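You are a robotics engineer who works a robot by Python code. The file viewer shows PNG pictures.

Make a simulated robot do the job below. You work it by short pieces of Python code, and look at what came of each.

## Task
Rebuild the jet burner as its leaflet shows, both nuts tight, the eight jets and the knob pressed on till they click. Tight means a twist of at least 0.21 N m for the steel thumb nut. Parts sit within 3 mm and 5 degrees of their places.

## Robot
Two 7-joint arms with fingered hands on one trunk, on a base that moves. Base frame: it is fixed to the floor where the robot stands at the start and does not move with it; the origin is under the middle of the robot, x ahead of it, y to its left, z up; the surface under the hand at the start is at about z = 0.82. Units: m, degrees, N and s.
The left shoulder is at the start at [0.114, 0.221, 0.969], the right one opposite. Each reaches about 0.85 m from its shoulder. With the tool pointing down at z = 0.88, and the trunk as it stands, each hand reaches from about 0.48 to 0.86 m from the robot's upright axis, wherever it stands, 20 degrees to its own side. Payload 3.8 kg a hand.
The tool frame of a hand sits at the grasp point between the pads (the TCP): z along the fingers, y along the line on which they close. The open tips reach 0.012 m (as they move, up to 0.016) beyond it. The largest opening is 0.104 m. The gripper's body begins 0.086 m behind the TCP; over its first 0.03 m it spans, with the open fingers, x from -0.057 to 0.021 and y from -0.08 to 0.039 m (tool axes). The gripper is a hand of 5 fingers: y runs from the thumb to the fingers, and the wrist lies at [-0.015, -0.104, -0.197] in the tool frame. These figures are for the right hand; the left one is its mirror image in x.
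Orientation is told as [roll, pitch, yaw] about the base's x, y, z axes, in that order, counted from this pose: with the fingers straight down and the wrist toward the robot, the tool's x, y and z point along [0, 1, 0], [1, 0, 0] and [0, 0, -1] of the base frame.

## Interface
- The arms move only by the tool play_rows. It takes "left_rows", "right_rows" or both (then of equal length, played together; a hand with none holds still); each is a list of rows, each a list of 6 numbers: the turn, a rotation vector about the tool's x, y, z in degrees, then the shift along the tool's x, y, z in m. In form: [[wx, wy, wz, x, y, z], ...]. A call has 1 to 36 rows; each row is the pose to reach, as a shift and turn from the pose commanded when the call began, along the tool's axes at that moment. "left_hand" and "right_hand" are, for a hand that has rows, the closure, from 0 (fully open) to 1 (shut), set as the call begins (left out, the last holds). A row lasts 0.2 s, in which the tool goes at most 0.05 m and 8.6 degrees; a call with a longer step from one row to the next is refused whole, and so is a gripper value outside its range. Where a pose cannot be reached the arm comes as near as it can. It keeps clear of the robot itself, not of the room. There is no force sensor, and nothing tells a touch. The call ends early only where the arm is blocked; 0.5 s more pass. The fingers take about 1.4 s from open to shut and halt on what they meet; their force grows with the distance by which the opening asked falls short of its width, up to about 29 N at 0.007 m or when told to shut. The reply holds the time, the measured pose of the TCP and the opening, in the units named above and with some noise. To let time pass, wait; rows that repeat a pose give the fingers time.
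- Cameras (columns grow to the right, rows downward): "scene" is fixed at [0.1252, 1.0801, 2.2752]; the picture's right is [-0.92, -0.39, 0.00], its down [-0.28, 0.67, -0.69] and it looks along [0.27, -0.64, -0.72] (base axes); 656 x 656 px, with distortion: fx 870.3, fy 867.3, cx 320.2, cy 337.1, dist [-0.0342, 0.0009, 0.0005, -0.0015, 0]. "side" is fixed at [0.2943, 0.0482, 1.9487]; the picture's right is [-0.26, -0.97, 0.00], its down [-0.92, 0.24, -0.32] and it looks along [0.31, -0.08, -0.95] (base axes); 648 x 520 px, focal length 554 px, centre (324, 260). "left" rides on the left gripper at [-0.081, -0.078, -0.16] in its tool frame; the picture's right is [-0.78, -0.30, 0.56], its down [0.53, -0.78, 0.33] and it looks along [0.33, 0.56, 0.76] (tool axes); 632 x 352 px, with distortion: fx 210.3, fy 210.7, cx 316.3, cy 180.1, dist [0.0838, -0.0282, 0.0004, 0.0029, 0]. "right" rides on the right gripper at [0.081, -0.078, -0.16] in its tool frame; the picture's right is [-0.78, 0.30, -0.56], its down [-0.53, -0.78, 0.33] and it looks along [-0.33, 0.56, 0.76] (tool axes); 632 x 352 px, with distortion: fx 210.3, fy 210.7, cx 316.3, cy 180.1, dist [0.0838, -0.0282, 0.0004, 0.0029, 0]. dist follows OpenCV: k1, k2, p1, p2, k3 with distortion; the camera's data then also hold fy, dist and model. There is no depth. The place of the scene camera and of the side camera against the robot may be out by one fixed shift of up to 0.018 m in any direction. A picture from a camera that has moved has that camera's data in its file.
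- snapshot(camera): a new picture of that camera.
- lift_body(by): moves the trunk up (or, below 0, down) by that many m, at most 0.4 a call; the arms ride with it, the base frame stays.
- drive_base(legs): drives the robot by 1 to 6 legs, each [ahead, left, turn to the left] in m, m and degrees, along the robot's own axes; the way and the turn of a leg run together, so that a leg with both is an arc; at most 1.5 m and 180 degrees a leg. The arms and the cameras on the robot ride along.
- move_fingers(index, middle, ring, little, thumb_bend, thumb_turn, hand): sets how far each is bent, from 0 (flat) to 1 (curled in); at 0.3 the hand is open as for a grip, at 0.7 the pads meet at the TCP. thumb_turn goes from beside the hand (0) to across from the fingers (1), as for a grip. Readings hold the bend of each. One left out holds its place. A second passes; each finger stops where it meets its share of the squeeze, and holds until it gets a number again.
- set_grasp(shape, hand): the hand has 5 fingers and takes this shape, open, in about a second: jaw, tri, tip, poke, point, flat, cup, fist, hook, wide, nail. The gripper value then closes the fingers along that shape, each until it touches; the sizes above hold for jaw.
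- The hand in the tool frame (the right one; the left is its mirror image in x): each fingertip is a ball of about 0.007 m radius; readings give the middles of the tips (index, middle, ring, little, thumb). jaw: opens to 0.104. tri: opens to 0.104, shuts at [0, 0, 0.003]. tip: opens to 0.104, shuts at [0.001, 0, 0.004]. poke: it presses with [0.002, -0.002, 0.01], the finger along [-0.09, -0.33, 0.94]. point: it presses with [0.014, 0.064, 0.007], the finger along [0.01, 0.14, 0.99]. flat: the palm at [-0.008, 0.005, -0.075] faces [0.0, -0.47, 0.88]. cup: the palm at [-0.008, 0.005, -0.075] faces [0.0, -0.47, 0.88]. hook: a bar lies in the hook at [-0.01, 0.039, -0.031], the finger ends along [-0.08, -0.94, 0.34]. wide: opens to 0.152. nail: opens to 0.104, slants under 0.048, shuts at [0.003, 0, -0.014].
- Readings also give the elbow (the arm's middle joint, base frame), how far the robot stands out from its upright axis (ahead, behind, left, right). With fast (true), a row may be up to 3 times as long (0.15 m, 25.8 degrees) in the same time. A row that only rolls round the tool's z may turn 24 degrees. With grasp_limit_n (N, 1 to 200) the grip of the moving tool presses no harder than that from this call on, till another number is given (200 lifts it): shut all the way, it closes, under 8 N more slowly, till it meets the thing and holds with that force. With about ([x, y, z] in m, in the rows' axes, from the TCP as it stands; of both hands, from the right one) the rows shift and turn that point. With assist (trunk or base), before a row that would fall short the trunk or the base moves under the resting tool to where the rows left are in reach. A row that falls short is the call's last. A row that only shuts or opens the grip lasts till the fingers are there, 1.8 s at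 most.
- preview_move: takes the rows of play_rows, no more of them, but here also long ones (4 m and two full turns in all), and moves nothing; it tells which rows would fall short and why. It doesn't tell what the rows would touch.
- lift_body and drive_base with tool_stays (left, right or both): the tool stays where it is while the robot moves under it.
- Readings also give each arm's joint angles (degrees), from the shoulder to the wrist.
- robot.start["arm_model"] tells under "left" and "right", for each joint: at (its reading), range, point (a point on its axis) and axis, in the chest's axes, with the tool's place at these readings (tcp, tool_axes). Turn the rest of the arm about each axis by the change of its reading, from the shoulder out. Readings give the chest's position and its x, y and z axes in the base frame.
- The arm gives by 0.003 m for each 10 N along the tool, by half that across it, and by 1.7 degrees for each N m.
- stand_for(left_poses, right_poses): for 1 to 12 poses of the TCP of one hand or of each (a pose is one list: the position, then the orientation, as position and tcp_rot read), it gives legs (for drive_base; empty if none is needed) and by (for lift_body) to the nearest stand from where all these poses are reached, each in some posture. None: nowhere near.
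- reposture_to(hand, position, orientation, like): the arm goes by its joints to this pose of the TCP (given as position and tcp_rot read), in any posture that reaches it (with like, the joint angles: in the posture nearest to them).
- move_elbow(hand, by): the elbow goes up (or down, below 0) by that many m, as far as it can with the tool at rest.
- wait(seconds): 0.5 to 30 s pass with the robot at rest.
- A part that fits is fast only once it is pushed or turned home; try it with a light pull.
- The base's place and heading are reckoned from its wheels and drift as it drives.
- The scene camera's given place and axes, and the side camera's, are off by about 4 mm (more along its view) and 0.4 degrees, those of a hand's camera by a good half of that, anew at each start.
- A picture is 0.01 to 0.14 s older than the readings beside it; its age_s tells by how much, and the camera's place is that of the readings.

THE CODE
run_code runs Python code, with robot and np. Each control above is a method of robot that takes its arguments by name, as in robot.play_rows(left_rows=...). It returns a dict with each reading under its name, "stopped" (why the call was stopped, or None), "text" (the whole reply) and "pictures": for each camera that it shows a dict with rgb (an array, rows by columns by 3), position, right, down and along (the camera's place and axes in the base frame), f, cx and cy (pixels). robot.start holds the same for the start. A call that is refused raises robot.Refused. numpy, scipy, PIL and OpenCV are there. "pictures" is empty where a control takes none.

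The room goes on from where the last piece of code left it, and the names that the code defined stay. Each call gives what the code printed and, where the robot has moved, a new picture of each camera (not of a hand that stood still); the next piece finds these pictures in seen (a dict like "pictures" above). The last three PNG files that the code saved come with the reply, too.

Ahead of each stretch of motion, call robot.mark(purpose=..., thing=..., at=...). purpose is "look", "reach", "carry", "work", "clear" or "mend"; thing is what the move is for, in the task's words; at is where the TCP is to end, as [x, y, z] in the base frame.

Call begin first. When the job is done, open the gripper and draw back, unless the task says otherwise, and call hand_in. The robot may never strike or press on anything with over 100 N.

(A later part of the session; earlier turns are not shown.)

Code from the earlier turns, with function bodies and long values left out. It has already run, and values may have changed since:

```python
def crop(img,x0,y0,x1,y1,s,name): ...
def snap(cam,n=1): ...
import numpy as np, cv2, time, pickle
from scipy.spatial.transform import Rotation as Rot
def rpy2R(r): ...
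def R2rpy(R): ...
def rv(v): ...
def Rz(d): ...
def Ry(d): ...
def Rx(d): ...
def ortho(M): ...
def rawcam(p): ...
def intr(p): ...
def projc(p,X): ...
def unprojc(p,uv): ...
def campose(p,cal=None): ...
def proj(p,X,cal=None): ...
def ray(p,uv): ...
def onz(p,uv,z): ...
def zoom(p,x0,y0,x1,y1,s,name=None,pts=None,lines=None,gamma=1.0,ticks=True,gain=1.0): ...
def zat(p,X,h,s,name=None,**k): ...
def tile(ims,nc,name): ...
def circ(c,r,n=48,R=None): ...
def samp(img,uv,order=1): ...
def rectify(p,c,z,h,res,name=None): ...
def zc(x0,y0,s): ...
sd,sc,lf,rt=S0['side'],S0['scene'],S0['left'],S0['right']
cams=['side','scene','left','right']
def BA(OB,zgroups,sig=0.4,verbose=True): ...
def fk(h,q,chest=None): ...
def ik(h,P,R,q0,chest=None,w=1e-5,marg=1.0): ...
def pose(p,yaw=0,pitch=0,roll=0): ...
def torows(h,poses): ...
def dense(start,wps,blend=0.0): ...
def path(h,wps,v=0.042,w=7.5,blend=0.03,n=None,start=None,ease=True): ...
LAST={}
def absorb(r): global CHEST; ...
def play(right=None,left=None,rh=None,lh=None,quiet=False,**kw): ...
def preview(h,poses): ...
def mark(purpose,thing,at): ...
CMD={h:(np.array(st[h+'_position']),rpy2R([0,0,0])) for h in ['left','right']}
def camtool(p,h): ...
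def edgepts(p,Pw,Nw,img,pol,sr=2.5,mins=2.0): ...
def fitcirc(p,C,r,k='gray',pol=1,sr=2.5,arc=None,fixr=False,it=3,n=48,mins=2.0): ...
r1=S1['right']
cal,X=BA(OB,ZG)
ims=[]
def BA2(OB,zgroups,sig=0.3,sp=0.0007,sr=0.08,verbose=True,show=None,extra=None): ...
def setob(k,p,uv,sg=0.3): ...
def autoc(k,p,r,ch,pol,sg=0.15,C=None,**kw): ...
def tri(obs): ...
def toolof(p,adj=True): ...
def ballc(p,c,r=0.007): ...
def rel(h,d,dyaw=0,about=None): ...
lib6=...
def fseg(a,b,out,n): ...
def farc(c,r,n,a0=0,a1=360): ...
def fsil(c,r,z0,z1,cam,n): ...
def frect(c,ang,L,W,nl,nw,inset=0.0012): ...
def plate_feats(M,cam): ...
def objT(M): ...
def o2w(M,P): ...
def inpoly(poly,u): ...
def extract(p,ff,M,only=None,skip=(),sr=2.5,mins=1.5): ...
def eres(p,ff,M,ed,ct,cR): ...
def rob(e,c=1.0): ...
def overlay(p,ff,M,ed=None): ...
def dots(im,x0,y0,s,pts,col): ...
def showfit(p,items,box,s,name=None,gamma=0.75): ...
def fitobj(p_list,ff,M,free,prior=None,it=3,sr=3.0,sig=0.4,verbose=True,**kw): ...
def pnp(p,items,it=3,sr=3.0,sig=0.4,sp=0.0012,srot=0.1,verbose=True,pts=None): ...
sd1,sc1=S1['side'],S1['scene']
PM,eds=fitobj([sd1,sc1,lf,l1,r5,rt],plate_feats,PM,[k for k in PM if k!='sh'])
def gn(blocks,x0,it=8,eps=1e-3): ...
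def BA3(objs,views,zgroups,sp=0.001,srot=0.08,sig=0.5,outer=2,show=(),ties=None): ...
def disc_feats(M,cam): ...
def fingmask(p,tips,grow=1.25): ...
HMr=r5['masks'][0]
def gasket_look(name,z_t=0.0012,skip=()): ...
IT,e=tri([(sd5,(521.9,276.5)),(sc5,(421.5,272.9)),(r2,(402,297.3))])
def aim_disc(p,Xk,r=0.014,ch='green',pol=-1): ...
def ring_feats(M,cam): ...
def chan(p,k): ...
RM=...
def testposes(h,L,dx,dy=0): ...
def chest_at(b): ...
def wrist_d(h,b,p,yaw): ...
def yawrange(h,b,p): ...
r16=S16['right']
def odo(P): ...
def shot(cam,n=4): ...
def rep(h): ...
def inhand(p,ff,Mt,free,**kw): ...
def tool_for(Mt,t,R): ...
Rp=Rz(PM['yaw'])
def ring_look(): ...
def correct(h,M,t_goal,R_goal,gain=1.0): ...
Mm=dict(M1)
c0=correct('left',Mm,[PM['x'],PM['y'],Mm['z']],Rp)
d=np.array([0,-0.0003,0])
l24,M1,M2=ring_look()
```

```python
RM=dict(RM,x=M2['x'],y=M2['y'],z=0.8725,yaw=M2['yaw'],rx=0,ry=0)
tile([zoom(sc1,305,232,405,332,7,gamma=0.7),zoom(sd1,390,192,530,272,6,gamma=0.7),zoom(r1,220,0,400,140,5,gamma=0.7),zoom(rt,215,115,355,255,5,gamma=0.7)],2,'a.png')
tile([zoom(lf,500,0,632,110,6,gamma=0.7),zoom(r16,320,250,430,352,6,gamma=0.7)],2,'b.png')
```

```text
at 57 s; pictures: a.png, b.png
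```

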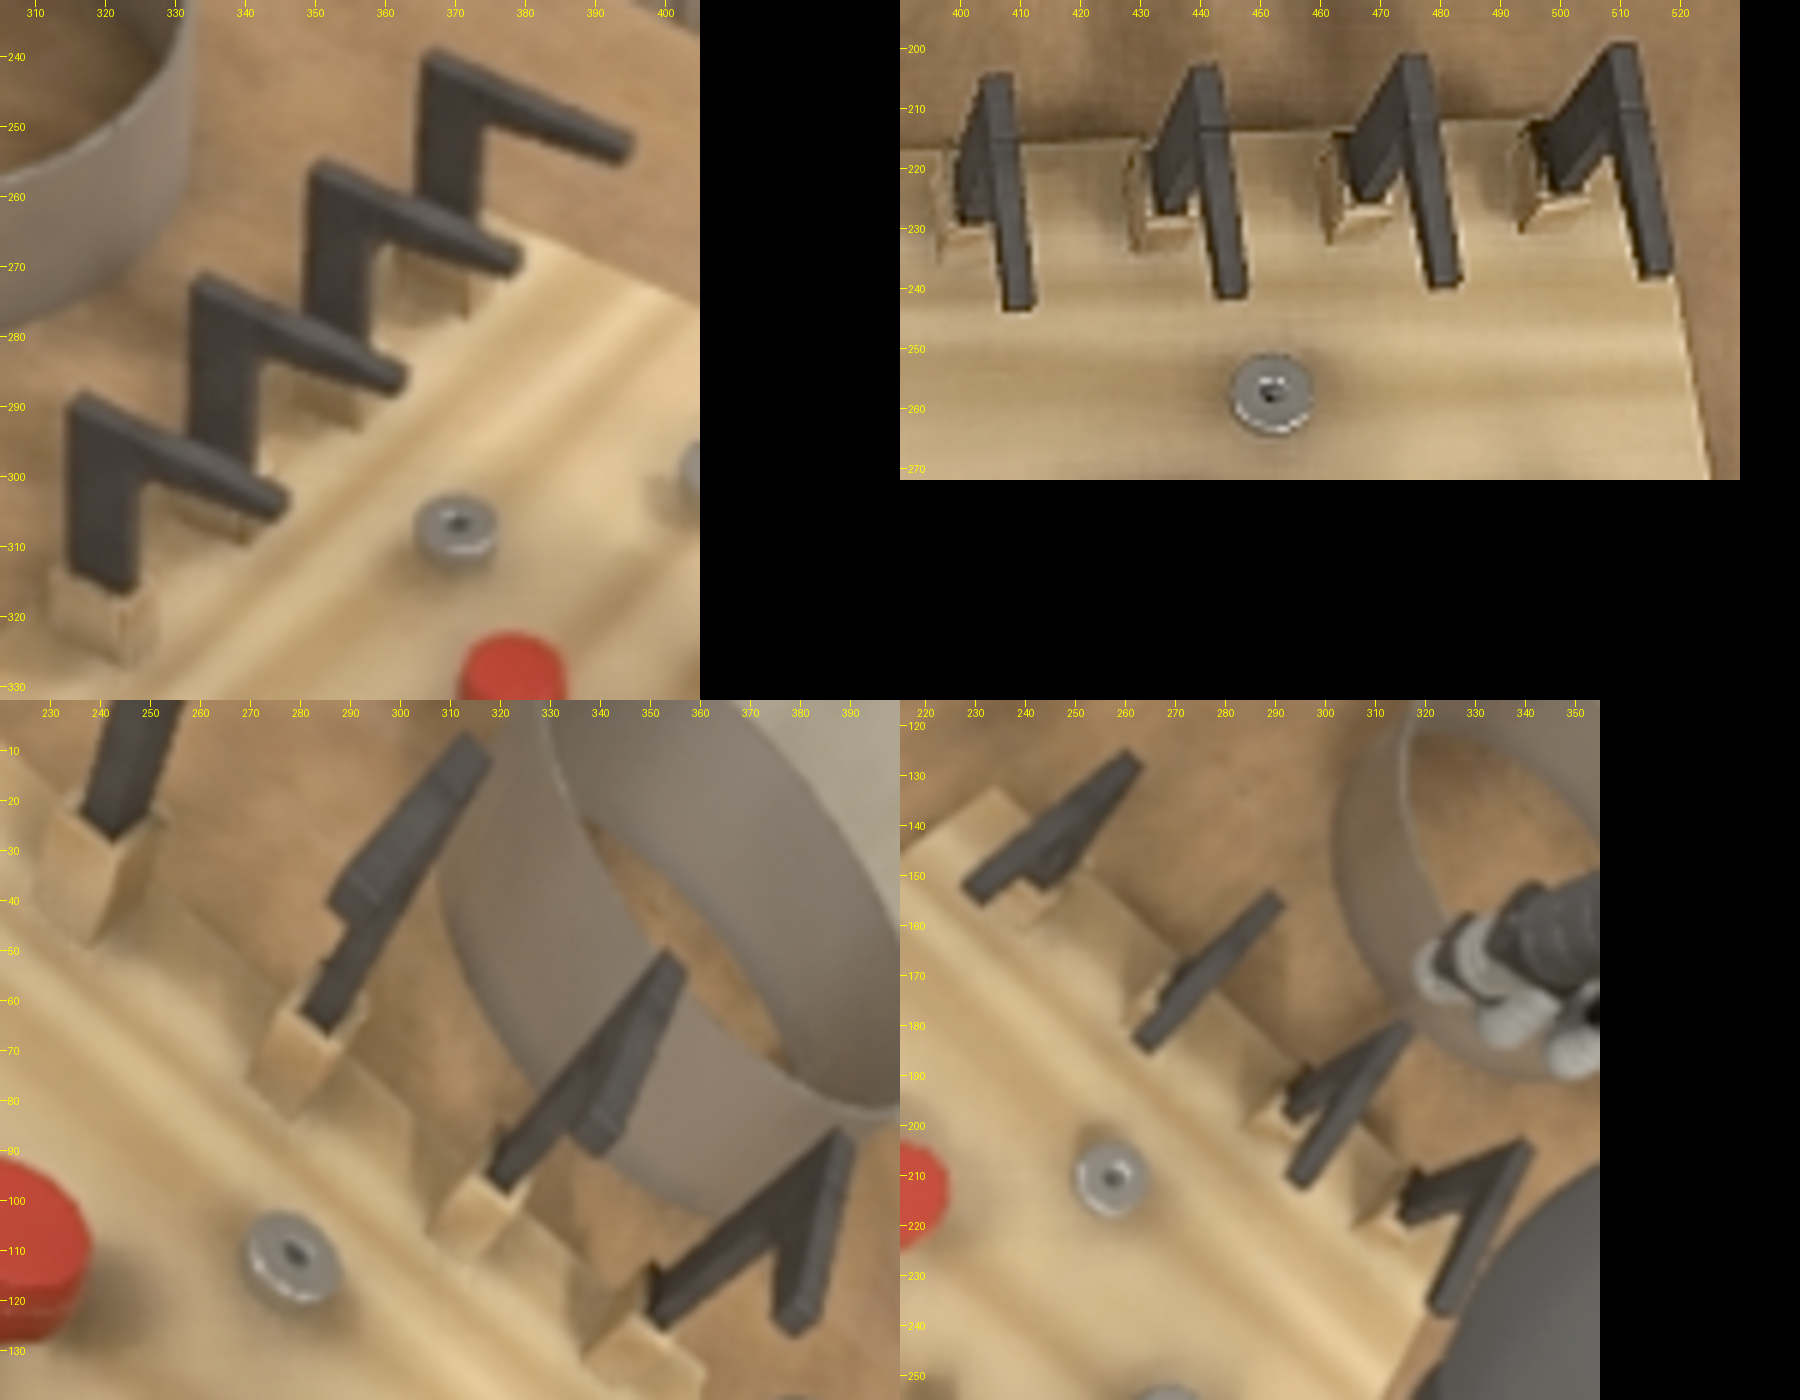

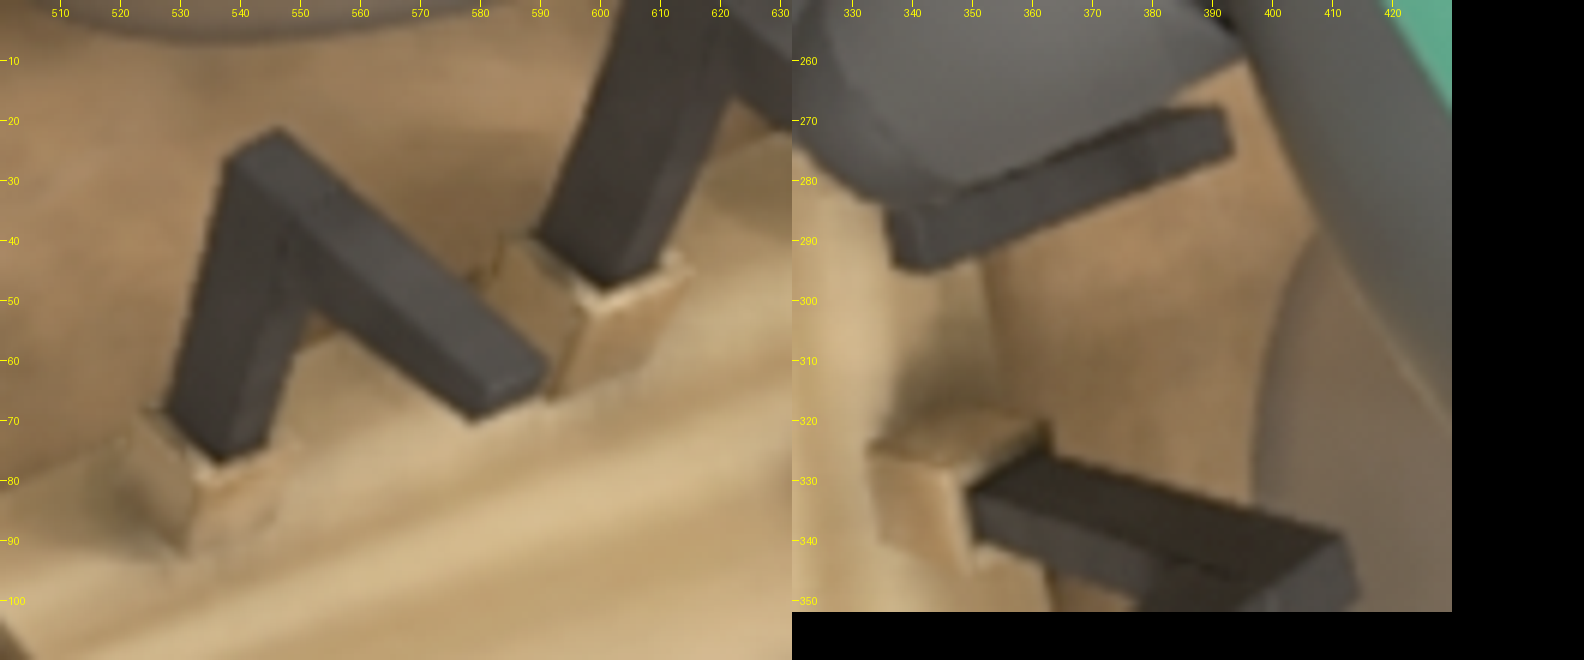

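```python
src6=lib6.replace("        Pw=P@R.T+t; Pc=","        if ch is None: continue\n        Pw=P@R.T+t; Pc=").replace("P=np.vstack([v[0] for v in F.values()])@R.T+t","P=np.vstack([v[0] for v in F.values() if v[3] is not None])@R.T+t")
i0=src6.index("HM={'right'"); i1=src6.index("def inpoly"); src6=src6[:i0]+src6[i1:]
exec(src6); open('lib6.py','w').write(src6)
lib9=r'''
def sup_feats(M,cam):
    La,Lw,ht,hr,T=M['La'],M['Lw'],M['ht'],M['hr'],M['T']; H=M['Hv']; ch=M.get('ch','gray')
    pr=np.array([[0,-H],[0,0],[La,0],[La,-ht],[Lw,-hr],[Lw,-H]]); F={}; nn=[10,12,2,8,8]
    N=[]; 
    for i in range(5):
        d=pr[i+1]-pr[i]; n=np.array([-d[1],0,d[0]])/np.linalg.norm(d); N.append((n,n@(cam-np.array([pr[i,0],0,pr[i,1]]))>0))
    for s in(1,-1):
        fs=s*cam[1]>T/2
        for i in range(5):
            a=np.array([pr[i,0],s*T/2,pr[i,1]]); b=np.array([pr[i+1,0],s*T/2,pr[i+1,1]]); d=(b-a)/np.linalg.norm(b-a)*0.002
            n,fr=N[i]; F['e%d%+d'%(i,s)]=(*fseg(a+d,b-d,n if fs else [0,s,0],nn[i]),ch if fs!=fr else None,1)
    for i in(1,2,3):
        a=np.array([pr[i,0],-T/2+.0015,pr[i,1]]); b=a+[0,T-.003,0]; f0,f1=N[i-1][1],N[i][1]
        F['c%d'%i]=(*fseg(a,b,N[i-1][0] if f1 else N[i][0],3),ch if f0!=f1 else None,1)
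    return F
'''
exec(lib9); open('lib9.py','w').write(lib9)
a,e=tri([(sd1,(406,204)),(sc1,(315.9,289)),(rt,(261.7,126.3)),(lf,(541.7,23.5))]); print(a,e)
b,e=tri([(sd1,(409.5,243.3)),(sc1,(345,302.5)),(rt,(228.8,153.5)),(lf,(586,62))]); print(b,e)
a4,e=tri([(sd1,(510.3,199.3)),(sc1,(366.5,239.7)),(rt,(339.8,203.6)),(r1,(389.4,87))]); print(a4,e)
yw=np.degrees(np.arctan2(*(b-a)[1::-1])); print(yw,np.linalg.norm(b-a))
SU=[]
base=dict(La=np.linalg.norm(b-a),Lw=0.024,ht=0.010,hr=0.022,T=0.010,Hv=0.068,rx=0,ry=0,yaw=yw)
for i in range(4):
    c=a+(a4-a)*i/3; M=dict(base,x=c[0],y=c[1],z=c[2])
    ps=[sd1,sc1,rt,r1]+([lf] if i<2 else [])
    M,eds=fitobj(ps,sup_feats,M,['x','y','z','yaw','La','Lw','ht','hr','T','rx','ry'],sr=2.5,mins=4,prior={'rx':1,'ry':1}); SU.append(M)
    if i==0: ims=[showfit(lf,[(sup_feats,M,eds[4])],(510,10,610,90),7),showfit(sc1,[(sup_feats,M,eds[1])],(305,280,355,330),12)]
    if i==3: ims+=[showfit(r1,[(sup_feats,M,eds[3])],(335,75,405,135),10),showfit(sd1,[(sup_feats,M,eds[0])],(480,192,530,245),11)]
tile(ims,2,'a.png')
for M in SU: print('back',o2w(M,[0,0,0]),'tip',o2w(M,[M['La'],0,0]))
```

```text
[ 0.7005 -0.2414  0.9365] [-0.126   0.465  -0.3156 -0.0977  0.2271 -0.0333  0.0386 -0.0165]
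[ 0.6206 -0.2243  0.9373] [ 0.4157 -0.7291  0.57    0.6482  0.803  -1.5583  0.5432  1.0515]
[ 0.6568 -0.4463  0.9372] [-0.2907  0.369  -0.1359  0.1148  0.9341  0.2241 -0.2861 -0.1126]
167.94748890665477 0.08179482316400788
{'x': (0.7009, 0.0003), 'y': (-0.2419, 0.0002), 'z': (0.9362, 0.0004), 'yaw': (168.3633, 0.187), 'La': (0.0812, 0.0004), 'Lw': (0.023, 0.0004), 'ht': (0.0093, 0.0005), 'hr': (0.017, 0.0007), 'T': (0.0094, 0.0002), 'rx': (0.1753, 0.2219), 'ry': (0.0673, 0.3845)} n 180 med 0.1
{'x': (0.6864, 0.0003), 'y': (-0.3107, 0.0002), 'z': (0.9366, 0.0003), 'yaw': (168.2078, 0.1596), 'La': (0.0807, 0.0005), 'Lw': (0.0229, 0.0003), 'ht': (0.009, 0.0006), 'hr': (0.0178, 0.0006), 'T': (0.0096, 0.0002), 'rx': (0.0128, 0.2243), 'ry': (0.3535, 0.387)} n 190 med 0.1
{'x': (0.6725, 0.0004), 'y': (-0.3794, 0.0003), 'z': (0.9363, 0.0004), 'yaw': (168.2776, 0.2421), 'La': (0.0807, 0.0005), 'Lw': (0.0219, 0.0006), 'ht': (0.0093, 0.0006), 'hr': (0.0173, 0.0009), 'T': (0.0096, 0.0002), 'rx': (0.1642, 0.3137), 'ry': (0.238, 0.4607)} n 156 med 0.1
{'x': (0.6585, 0.0004), 'y': (-0.4481, 0.0004), 'z': (0.9365, 0.0004), 'yaw': (168.2269, 0.3408), 'La': (0.0814, 0.0006), 'Lw': (0.0225, 0.0005), 'ht': (0.0091, 0.0005), 'hr': (0.0173, 0.0008), 'T': (0.0092, 0.0003), 'rx': (0.1797, 0.4074), 'ry': (0.0312, 0.4192)} n 142 med 0.09
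back [ 0.7009 -0.2419  0.9362] tip [ 0.6214 -0.2255  0.9361]
back [ 0.6864 -0.3107  0.9366] tip [ 0.6074 -0.2942  0.9361]
back [ 0.6725 -0.3794  0.9363] tip [ 0.5934 -0.363   0.9359]
back [ 0.6585 -0.4481  0.9365] tip [ 0.5787 -0.4315  0.9364]
at 57 s; pictures: a.png
```

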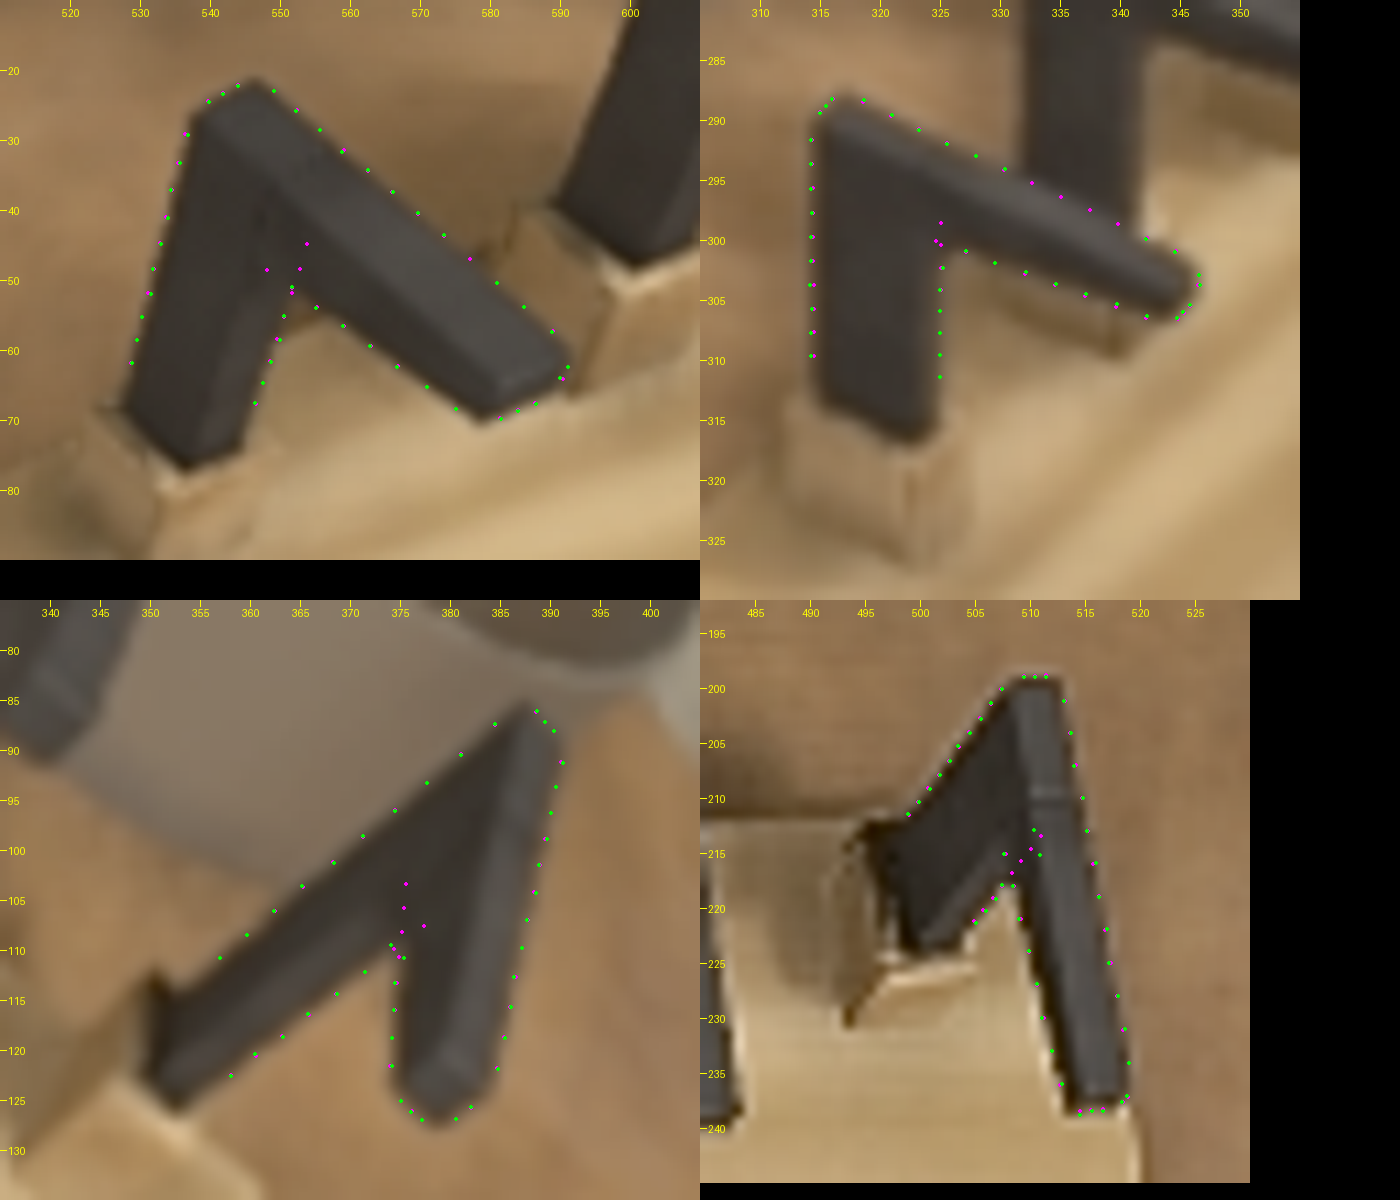

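```python
def lpose(c,yaw,lean,back=0.0,pc=(-0.0005,0,0.0035)):
    """pinch centre at c (minus back along the fingers); lean>0: the hand's top toward tool +x"""
    R=rpy2R([0,0,yaw])@Ry(-lean); return (np.array(c,float)-R@np.array(pc)-back*R[:,2],R)
N2g=np.array([X['N2'][0],X['N2'][1],0.8435])
pr=path('right',[lpose([0.545,-0.27,0.965],25,10),lpose(N2g,10,20,0.10),lpose(N2g,10,20,0.035)],blend=0.025)
P0,Rl=CMD['left']
pl=path('left',[(P0+[0,0,0.07],Rl),pose([0.715,0.20,0.945],-55),pose([0.72,0.28,0.90],-80)],blend=0.025)
n=max(len(pr),len(pl)); pr=path('right',[lpose([0.545,-0.27,0.965],25,10),lpose(N2g,10,20,0.10),lpose(N2g,10,20,0.035)],blend=0.025,n=n)
print(n,preview('right',pr)); print(preview('left',pl))
mark('reach','thumb nut',lpose(N2g,10,20)[0])
r=play(pr,pl,rh=0.64)
S25={c:shot(c,5) for c in cams}; r25=S25['right']; l25=S25['left']; r25['name']='r25'; l25['name']='l25'
print(toolof(r25)[0],CMD['right'][0])
zoom(r25,230,140,400,300,8,'a.png',pts=proj(r25,np.array([X['N2'],IT])))
zoom(l25,200,0,440,170,6,'b.png',gamma=0.7)
```

```text
12 every row is in reach
right fingertips at the last pose, as now bent (base frame): [[0.548, -0.367, 0.874], [0.517, -0.363, 0.925], [0.517, -0.376, 0.938], [0.517, -0.384, 0.948], [0.497, -0.376, 0.875]]
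every row is in reach
left fingertips at the last pose, as now bent (base frame): [[0.716, 0.254, 0.895], [0.733, 0.257, 0.895], [0.743, 0.294, 0.955], [0.753, 0.298, 0.962], [0.714, 0.313, 0.897]]
right t 60.5 pos [ 0.5212 -0.3746  0.8764] err mm [ 1.2 -3.3 -3.1] rot [-19.9, 0.1, 10.3] cmd [-20.  -0.  10.] w 0.0366 q [109.6, 120.7, -70.8, 121.8, 88.1, -64.7, -13.0] stopped None
left t 60.5 pos [0.7218 0.2814 0.8996] err mm [ 1.8  1.4 -0.4] rot [0.2, 0.1, -79.9] cmd [  0.   0. -80.] w 0.0431 q [103.3, 36.0, -54.1, 78.1, 99.9, -89.9, -37.7] stopped None
[ 0.5201 -0.375   0.8751] [ 0.52   -0.3713  0.8795]
at 60 s; pictures: scene, right, left, side, a.png, b.png
```

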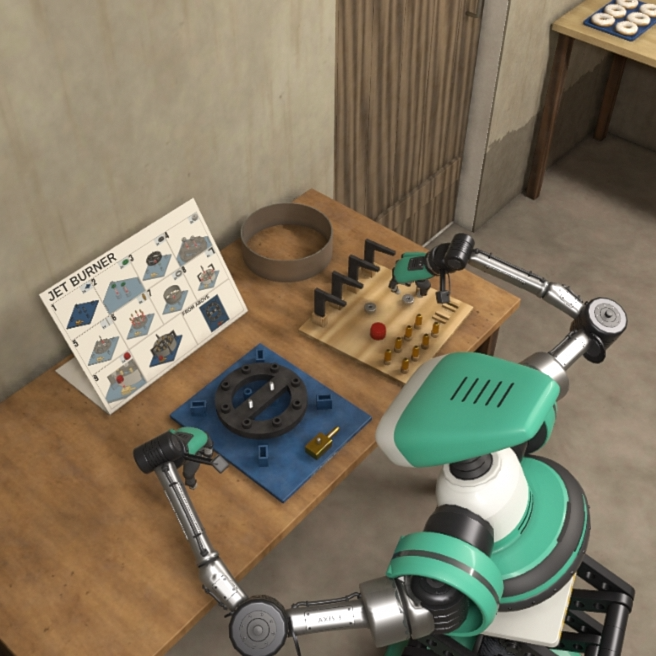

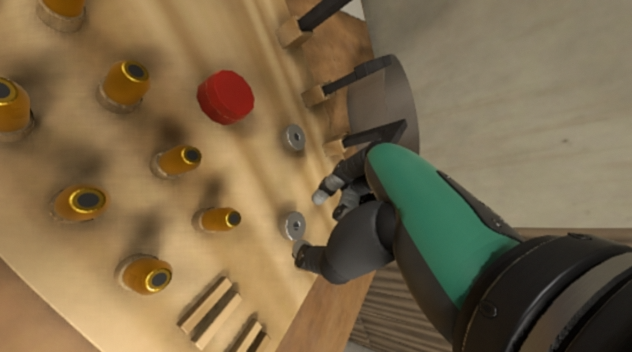

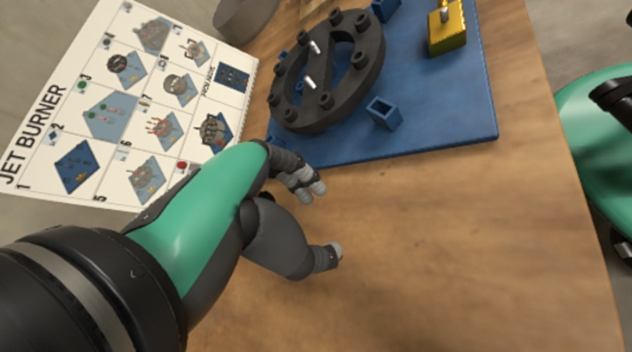

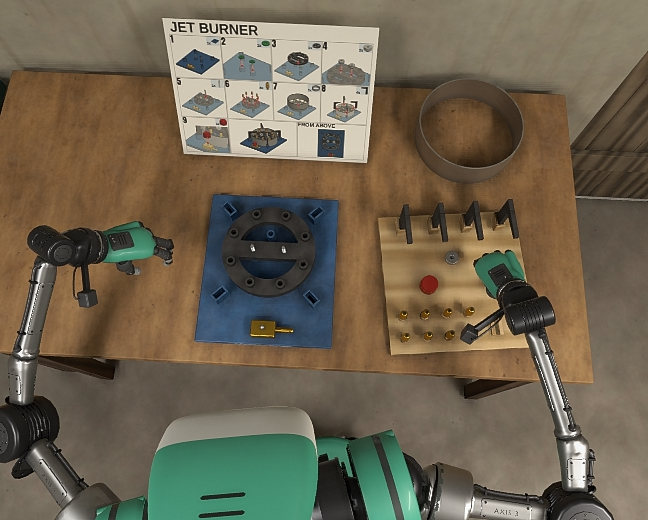

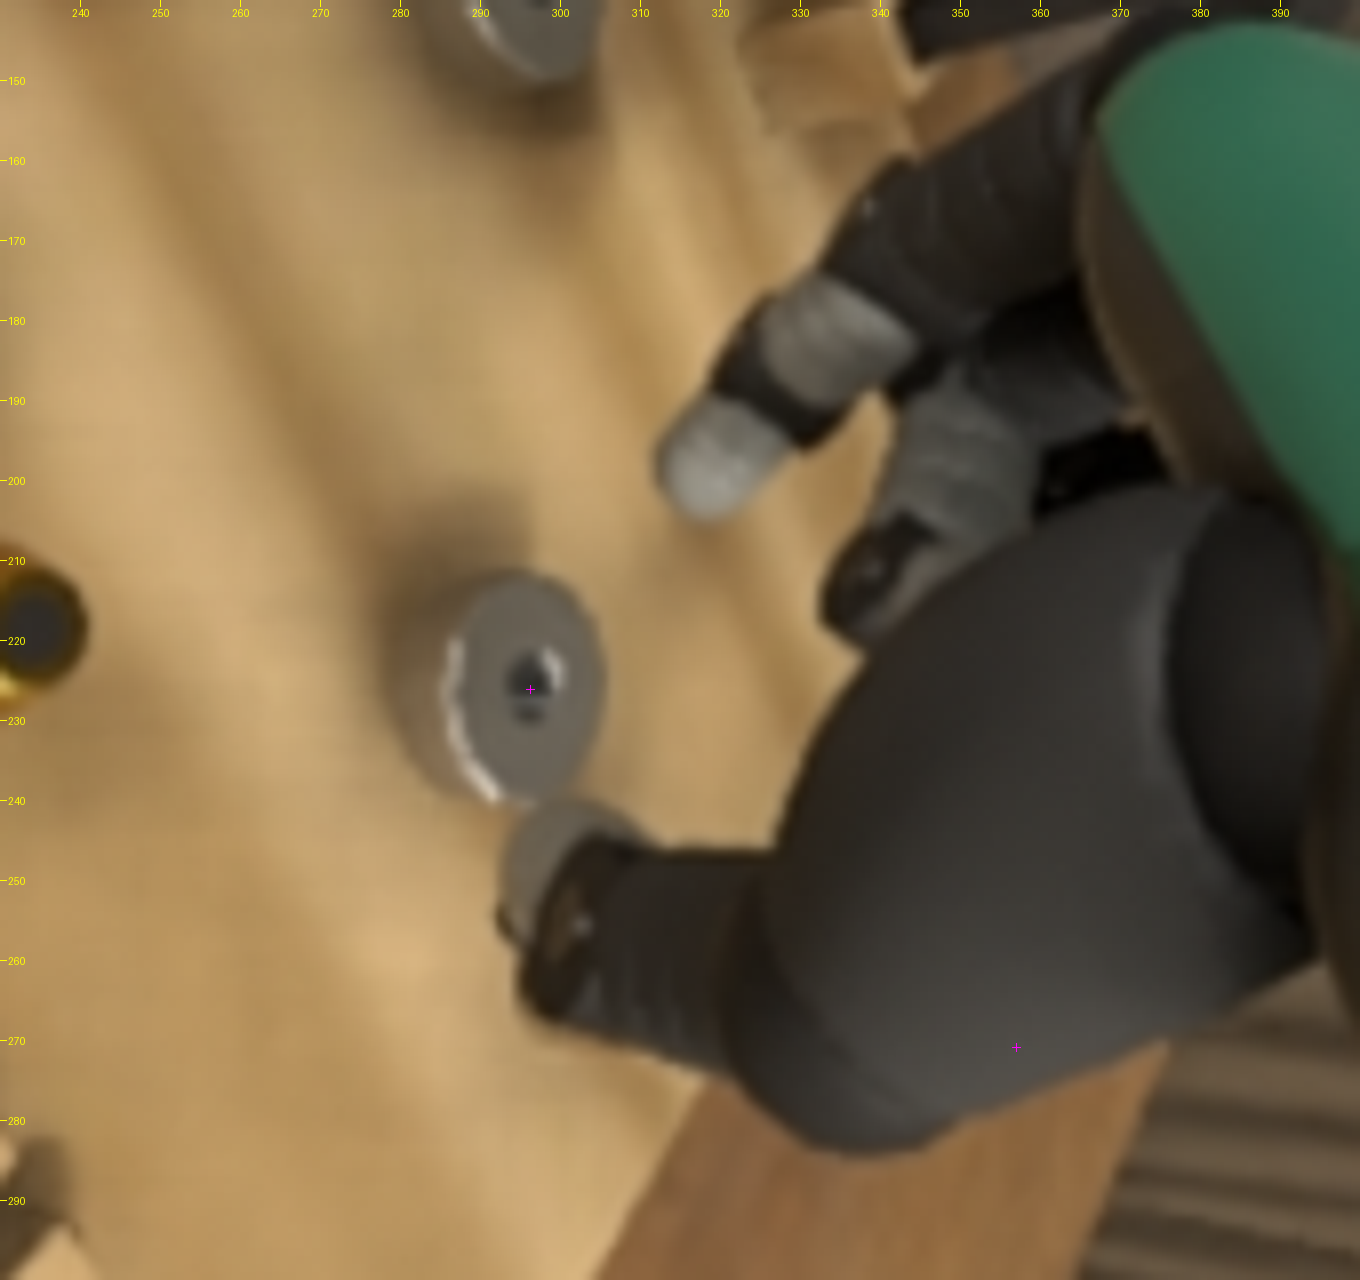

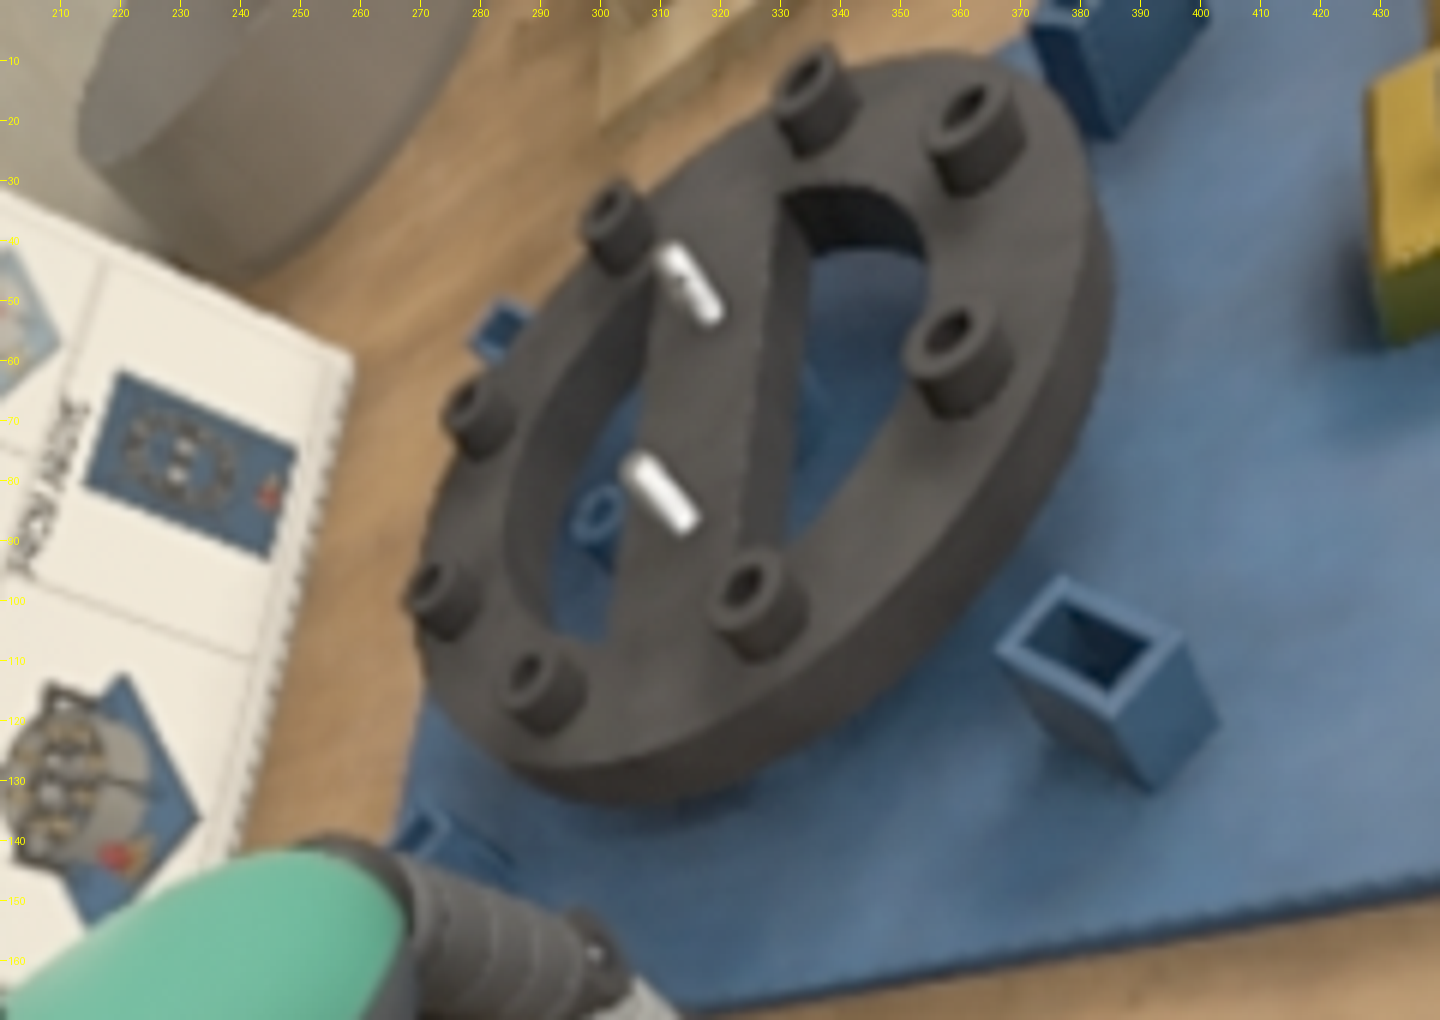

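```python
r=absorb(robot.wait(seconds=0.5)); rep('right')
r26=shot('right',5); r26['name']='r26'; r26['masks']=[HMr]; print(toolof(r26)[0],toolof(r25)[0])
def nut_feats(M,cam):
    a=np.degrees(np.arctan2(cam[1],cam[0]))
    return {'far':(*farc([0,0,0],M['r'],20,a+95,a+265),'sat',1),'hole':(*farc([0,0,0],M['hr'],12),'gray',1),'near':(*farc([0,0,-M['h']],M['r'],20,a-85,a+85),None,1),'neart':(*farc([0,0,0],M['r'],20,a-85,a+85),'sat',1)}
NM=dict(x=X['N2'][0],y=X['N2'][1],z=0.847,yaw=0,rx=0,ry=0,r=0.013,hr=0.004,h=0.015)
for p in (rt,r1,r26): 
    m,e=fitobj([p],nut_feats,NM,['x','y','r'],only=['far','neart'])
L=[proj(r26,circ([m['x'],m['y'],z],m['r'])) for z in(0.847,0.832)]
L1=[proj(r26,circ([X['N1'][0],X['N1'][1],z],m['r'])) for z in(0.847,0.832)]
tile([zat(r26,X['N2'],26,13),zat(r26,X['N2'],26,13,lines=L),zat(r26,X['N1'],26,13),zat(r26,X['N1'],26,13,lines=L1)],2,'a.png')
zoom(r26,100,50,280,300,5,'b.png',pts=proj(r26,np.array([X[k] for k in X if k[0] in 'JK'])))
```

```text
right t 61.0 pos [ 0.5213 -0.3745  0.8765] err mm [ 1.3 -3.2 -3. ] rot [-19.8, 0.0, 10.3] cmd [-20.  -0.  10.] w 0.0366 q [109.6, 120.7, -70.8, 121.8, 88.1, -64.7, -12.9] stopped None
[ 0.5202 -0.3749  0.8752] [ 0.5201 -0.375   0.8751]
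{'x': (0.5219, 0.0002), 'y': (-0.3851, 0.0002), 'r': (0.0142, 0.0001)} n 43 med 0.19
{'x': (0.5207, 0.0002), 'y': (-0.3846, 0.0002), 'r': (0.0139, 0.0001)} n 37 med 0.1
{'x': (0.521, 0.0003), 'y': (-0.3835, 0.0003), 'r': (0.0136, 0.0003)} n 23 med 0.1
at 61 s; pictures: scene, side, a.png, b.png
```

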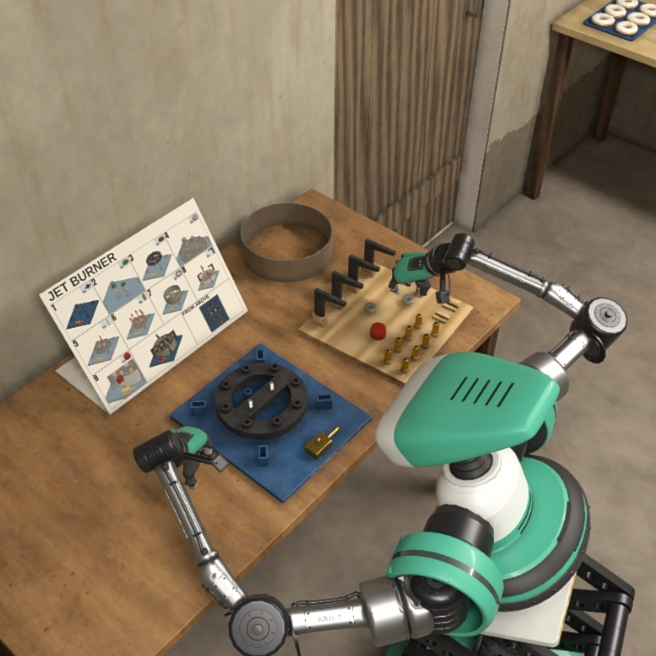

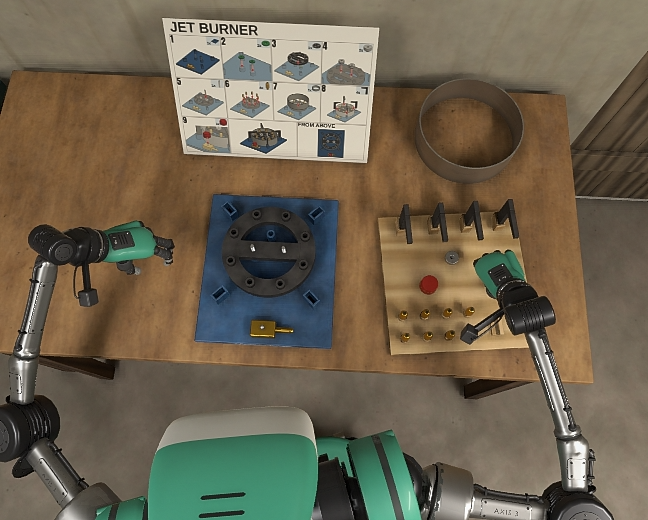

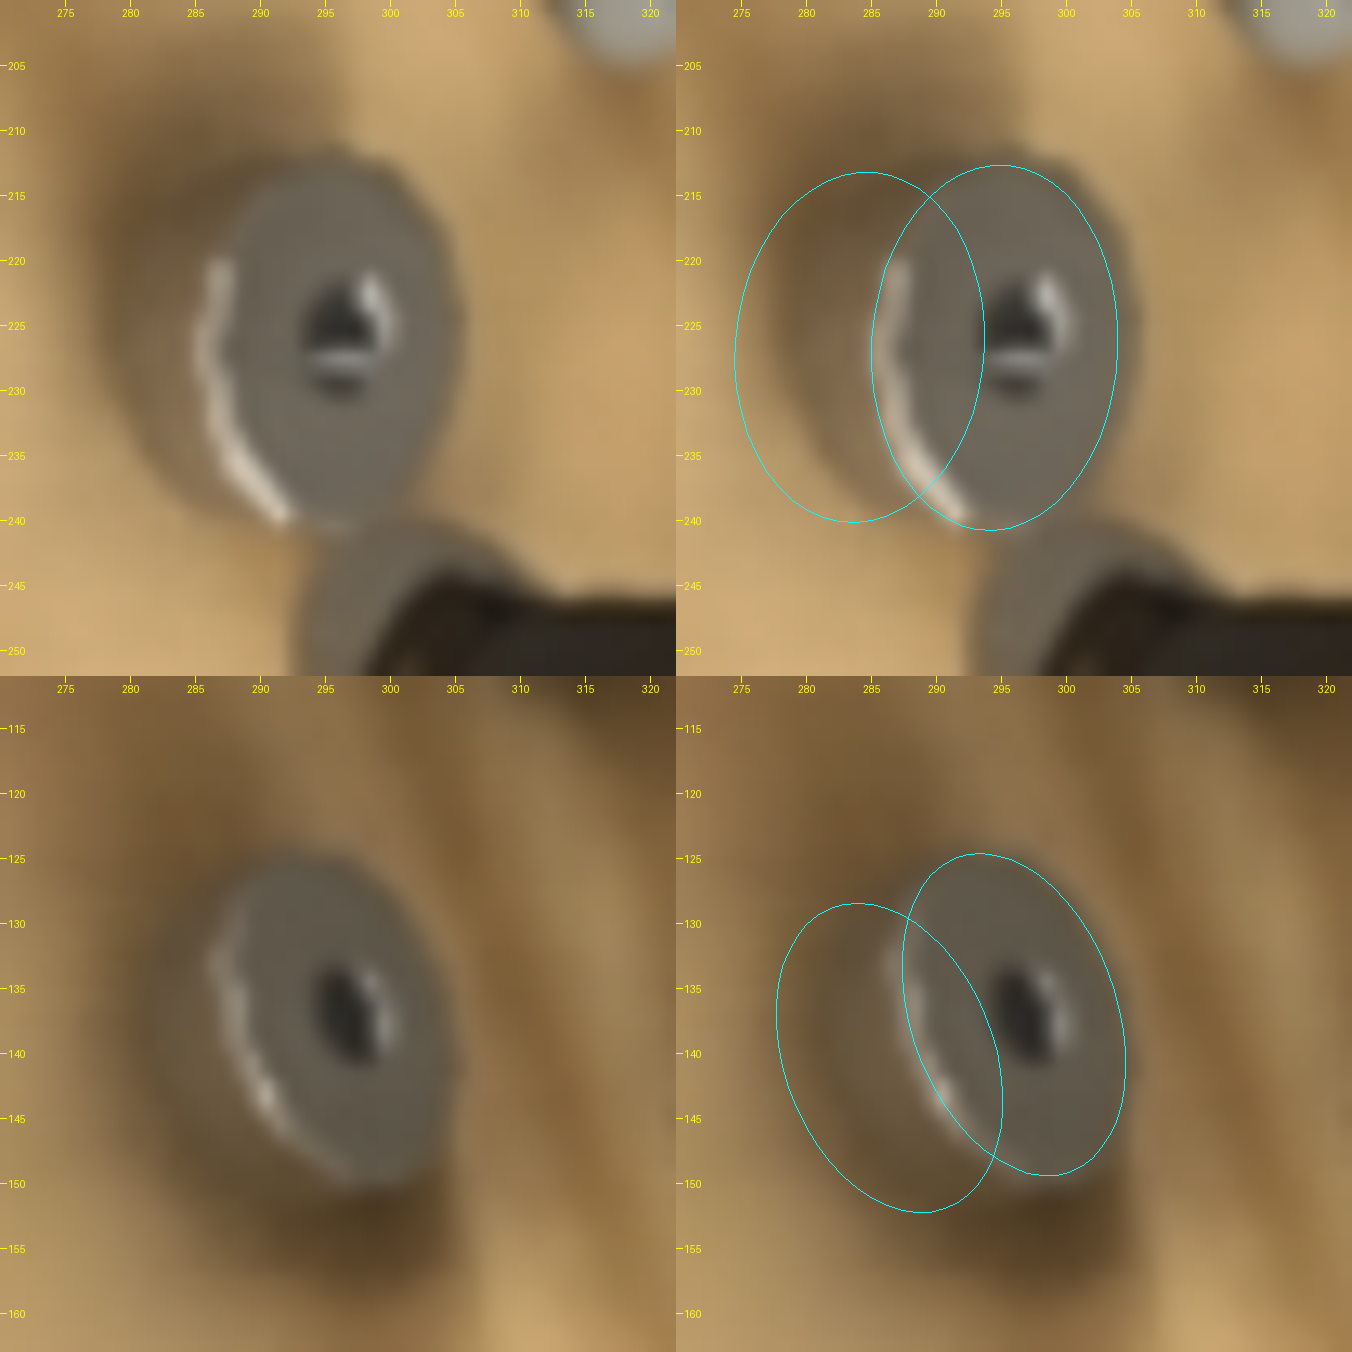

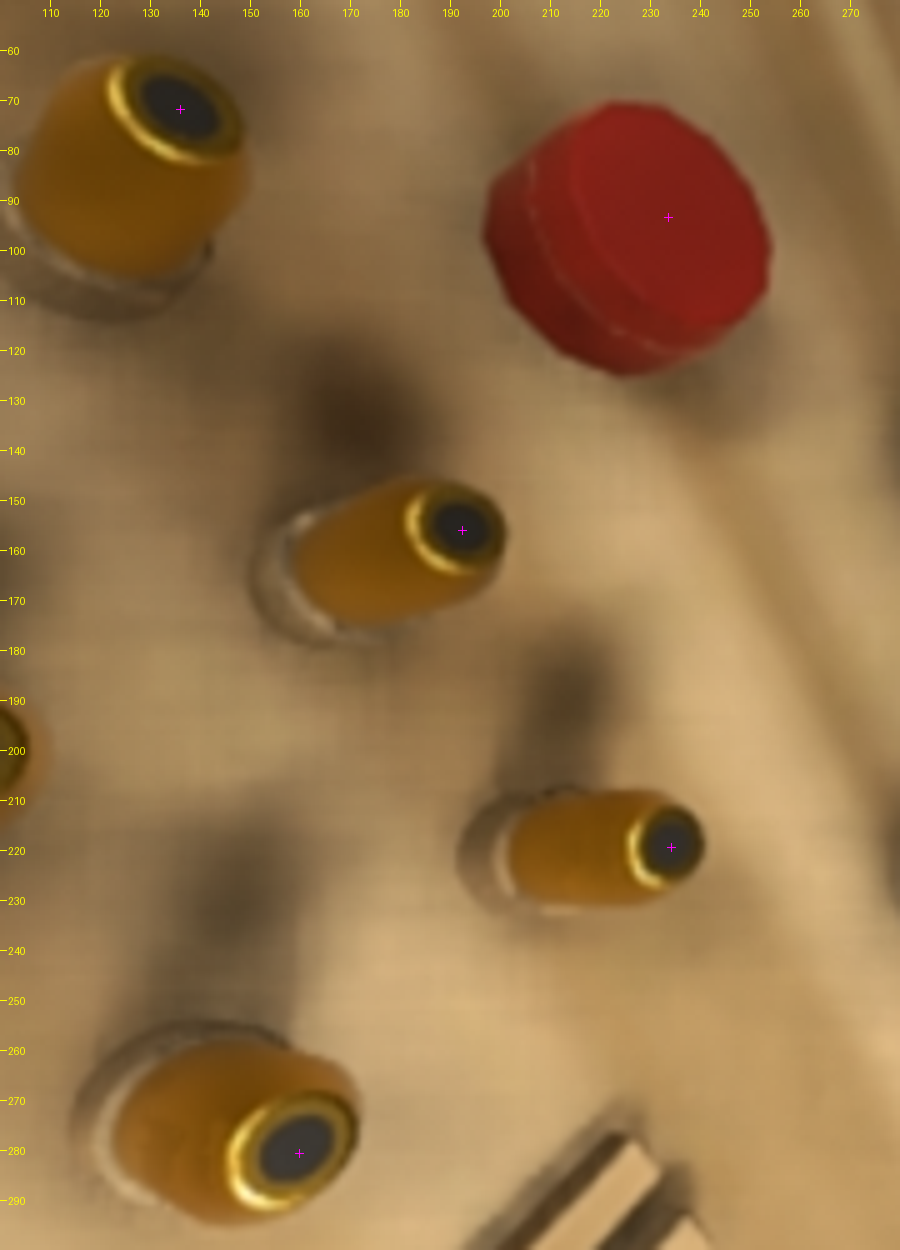

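```python
N2g=np.array([X['N2'][0],X['N2'][1],0.8415])
def relto(h,p,goal):
    """commanded pose that brings the tool, as seen in picture p, to goal"""
    return (CMD[h][0]+goal[0]-toolof(p)[0],goal[1])
g=relto('right',r26,lpose(N2g,10,20)); gb=(g[0]-0.018*g[1][:,2],g[1])
r=play(path('right',[gb,g],v=0.012,blend=0.005))
r27=shot('right',5); r27['name']='r27'; r27['masks']=[HMr]
def pinchc(p,pc=(-0.0005,0,0.0035)):
    Pt,Rt=toolof(p); return Pt+Rt@np.array(pc)
Pt,Rt=toolof(r27); tips=Pt+np.array(LAST['right_fingertips'])[[0,4]]@Rt.T; print(pinchc(r27),N2g)
zat(r27,X['N2'],45,11,'a.png',lines=[ballc(r27,c) for c in tips]+[proj(r27,circ([N2g[0],N2g[1],z],0.014)) for z in(0.846,0.833)],pts=proj(r27,X['N2']))
zoom(r27,100,30,290,300,4,'b.png',pts=proj(r27,np.array([X[k] for k in X if k[0] in 'JK'])))
```

```text
right t 62.0 pos [ 0.5232 -0.3817  0.8475] err mm [ 1.3 -2.2 -1.4] rot [-19.8, 0.1, 10.3] cmd [-20.  -0.  10.] w 0.0366 q [108.0, 121.6, -75.3, 121.7, 86.2, -59.1, -13.5] stopped None
[ 0.5227 -0.3834  0.8434] [ 0.5223 -0.3848  0.8415]
at 62 s; pictures: scene, right, side, a.png, b.png
```

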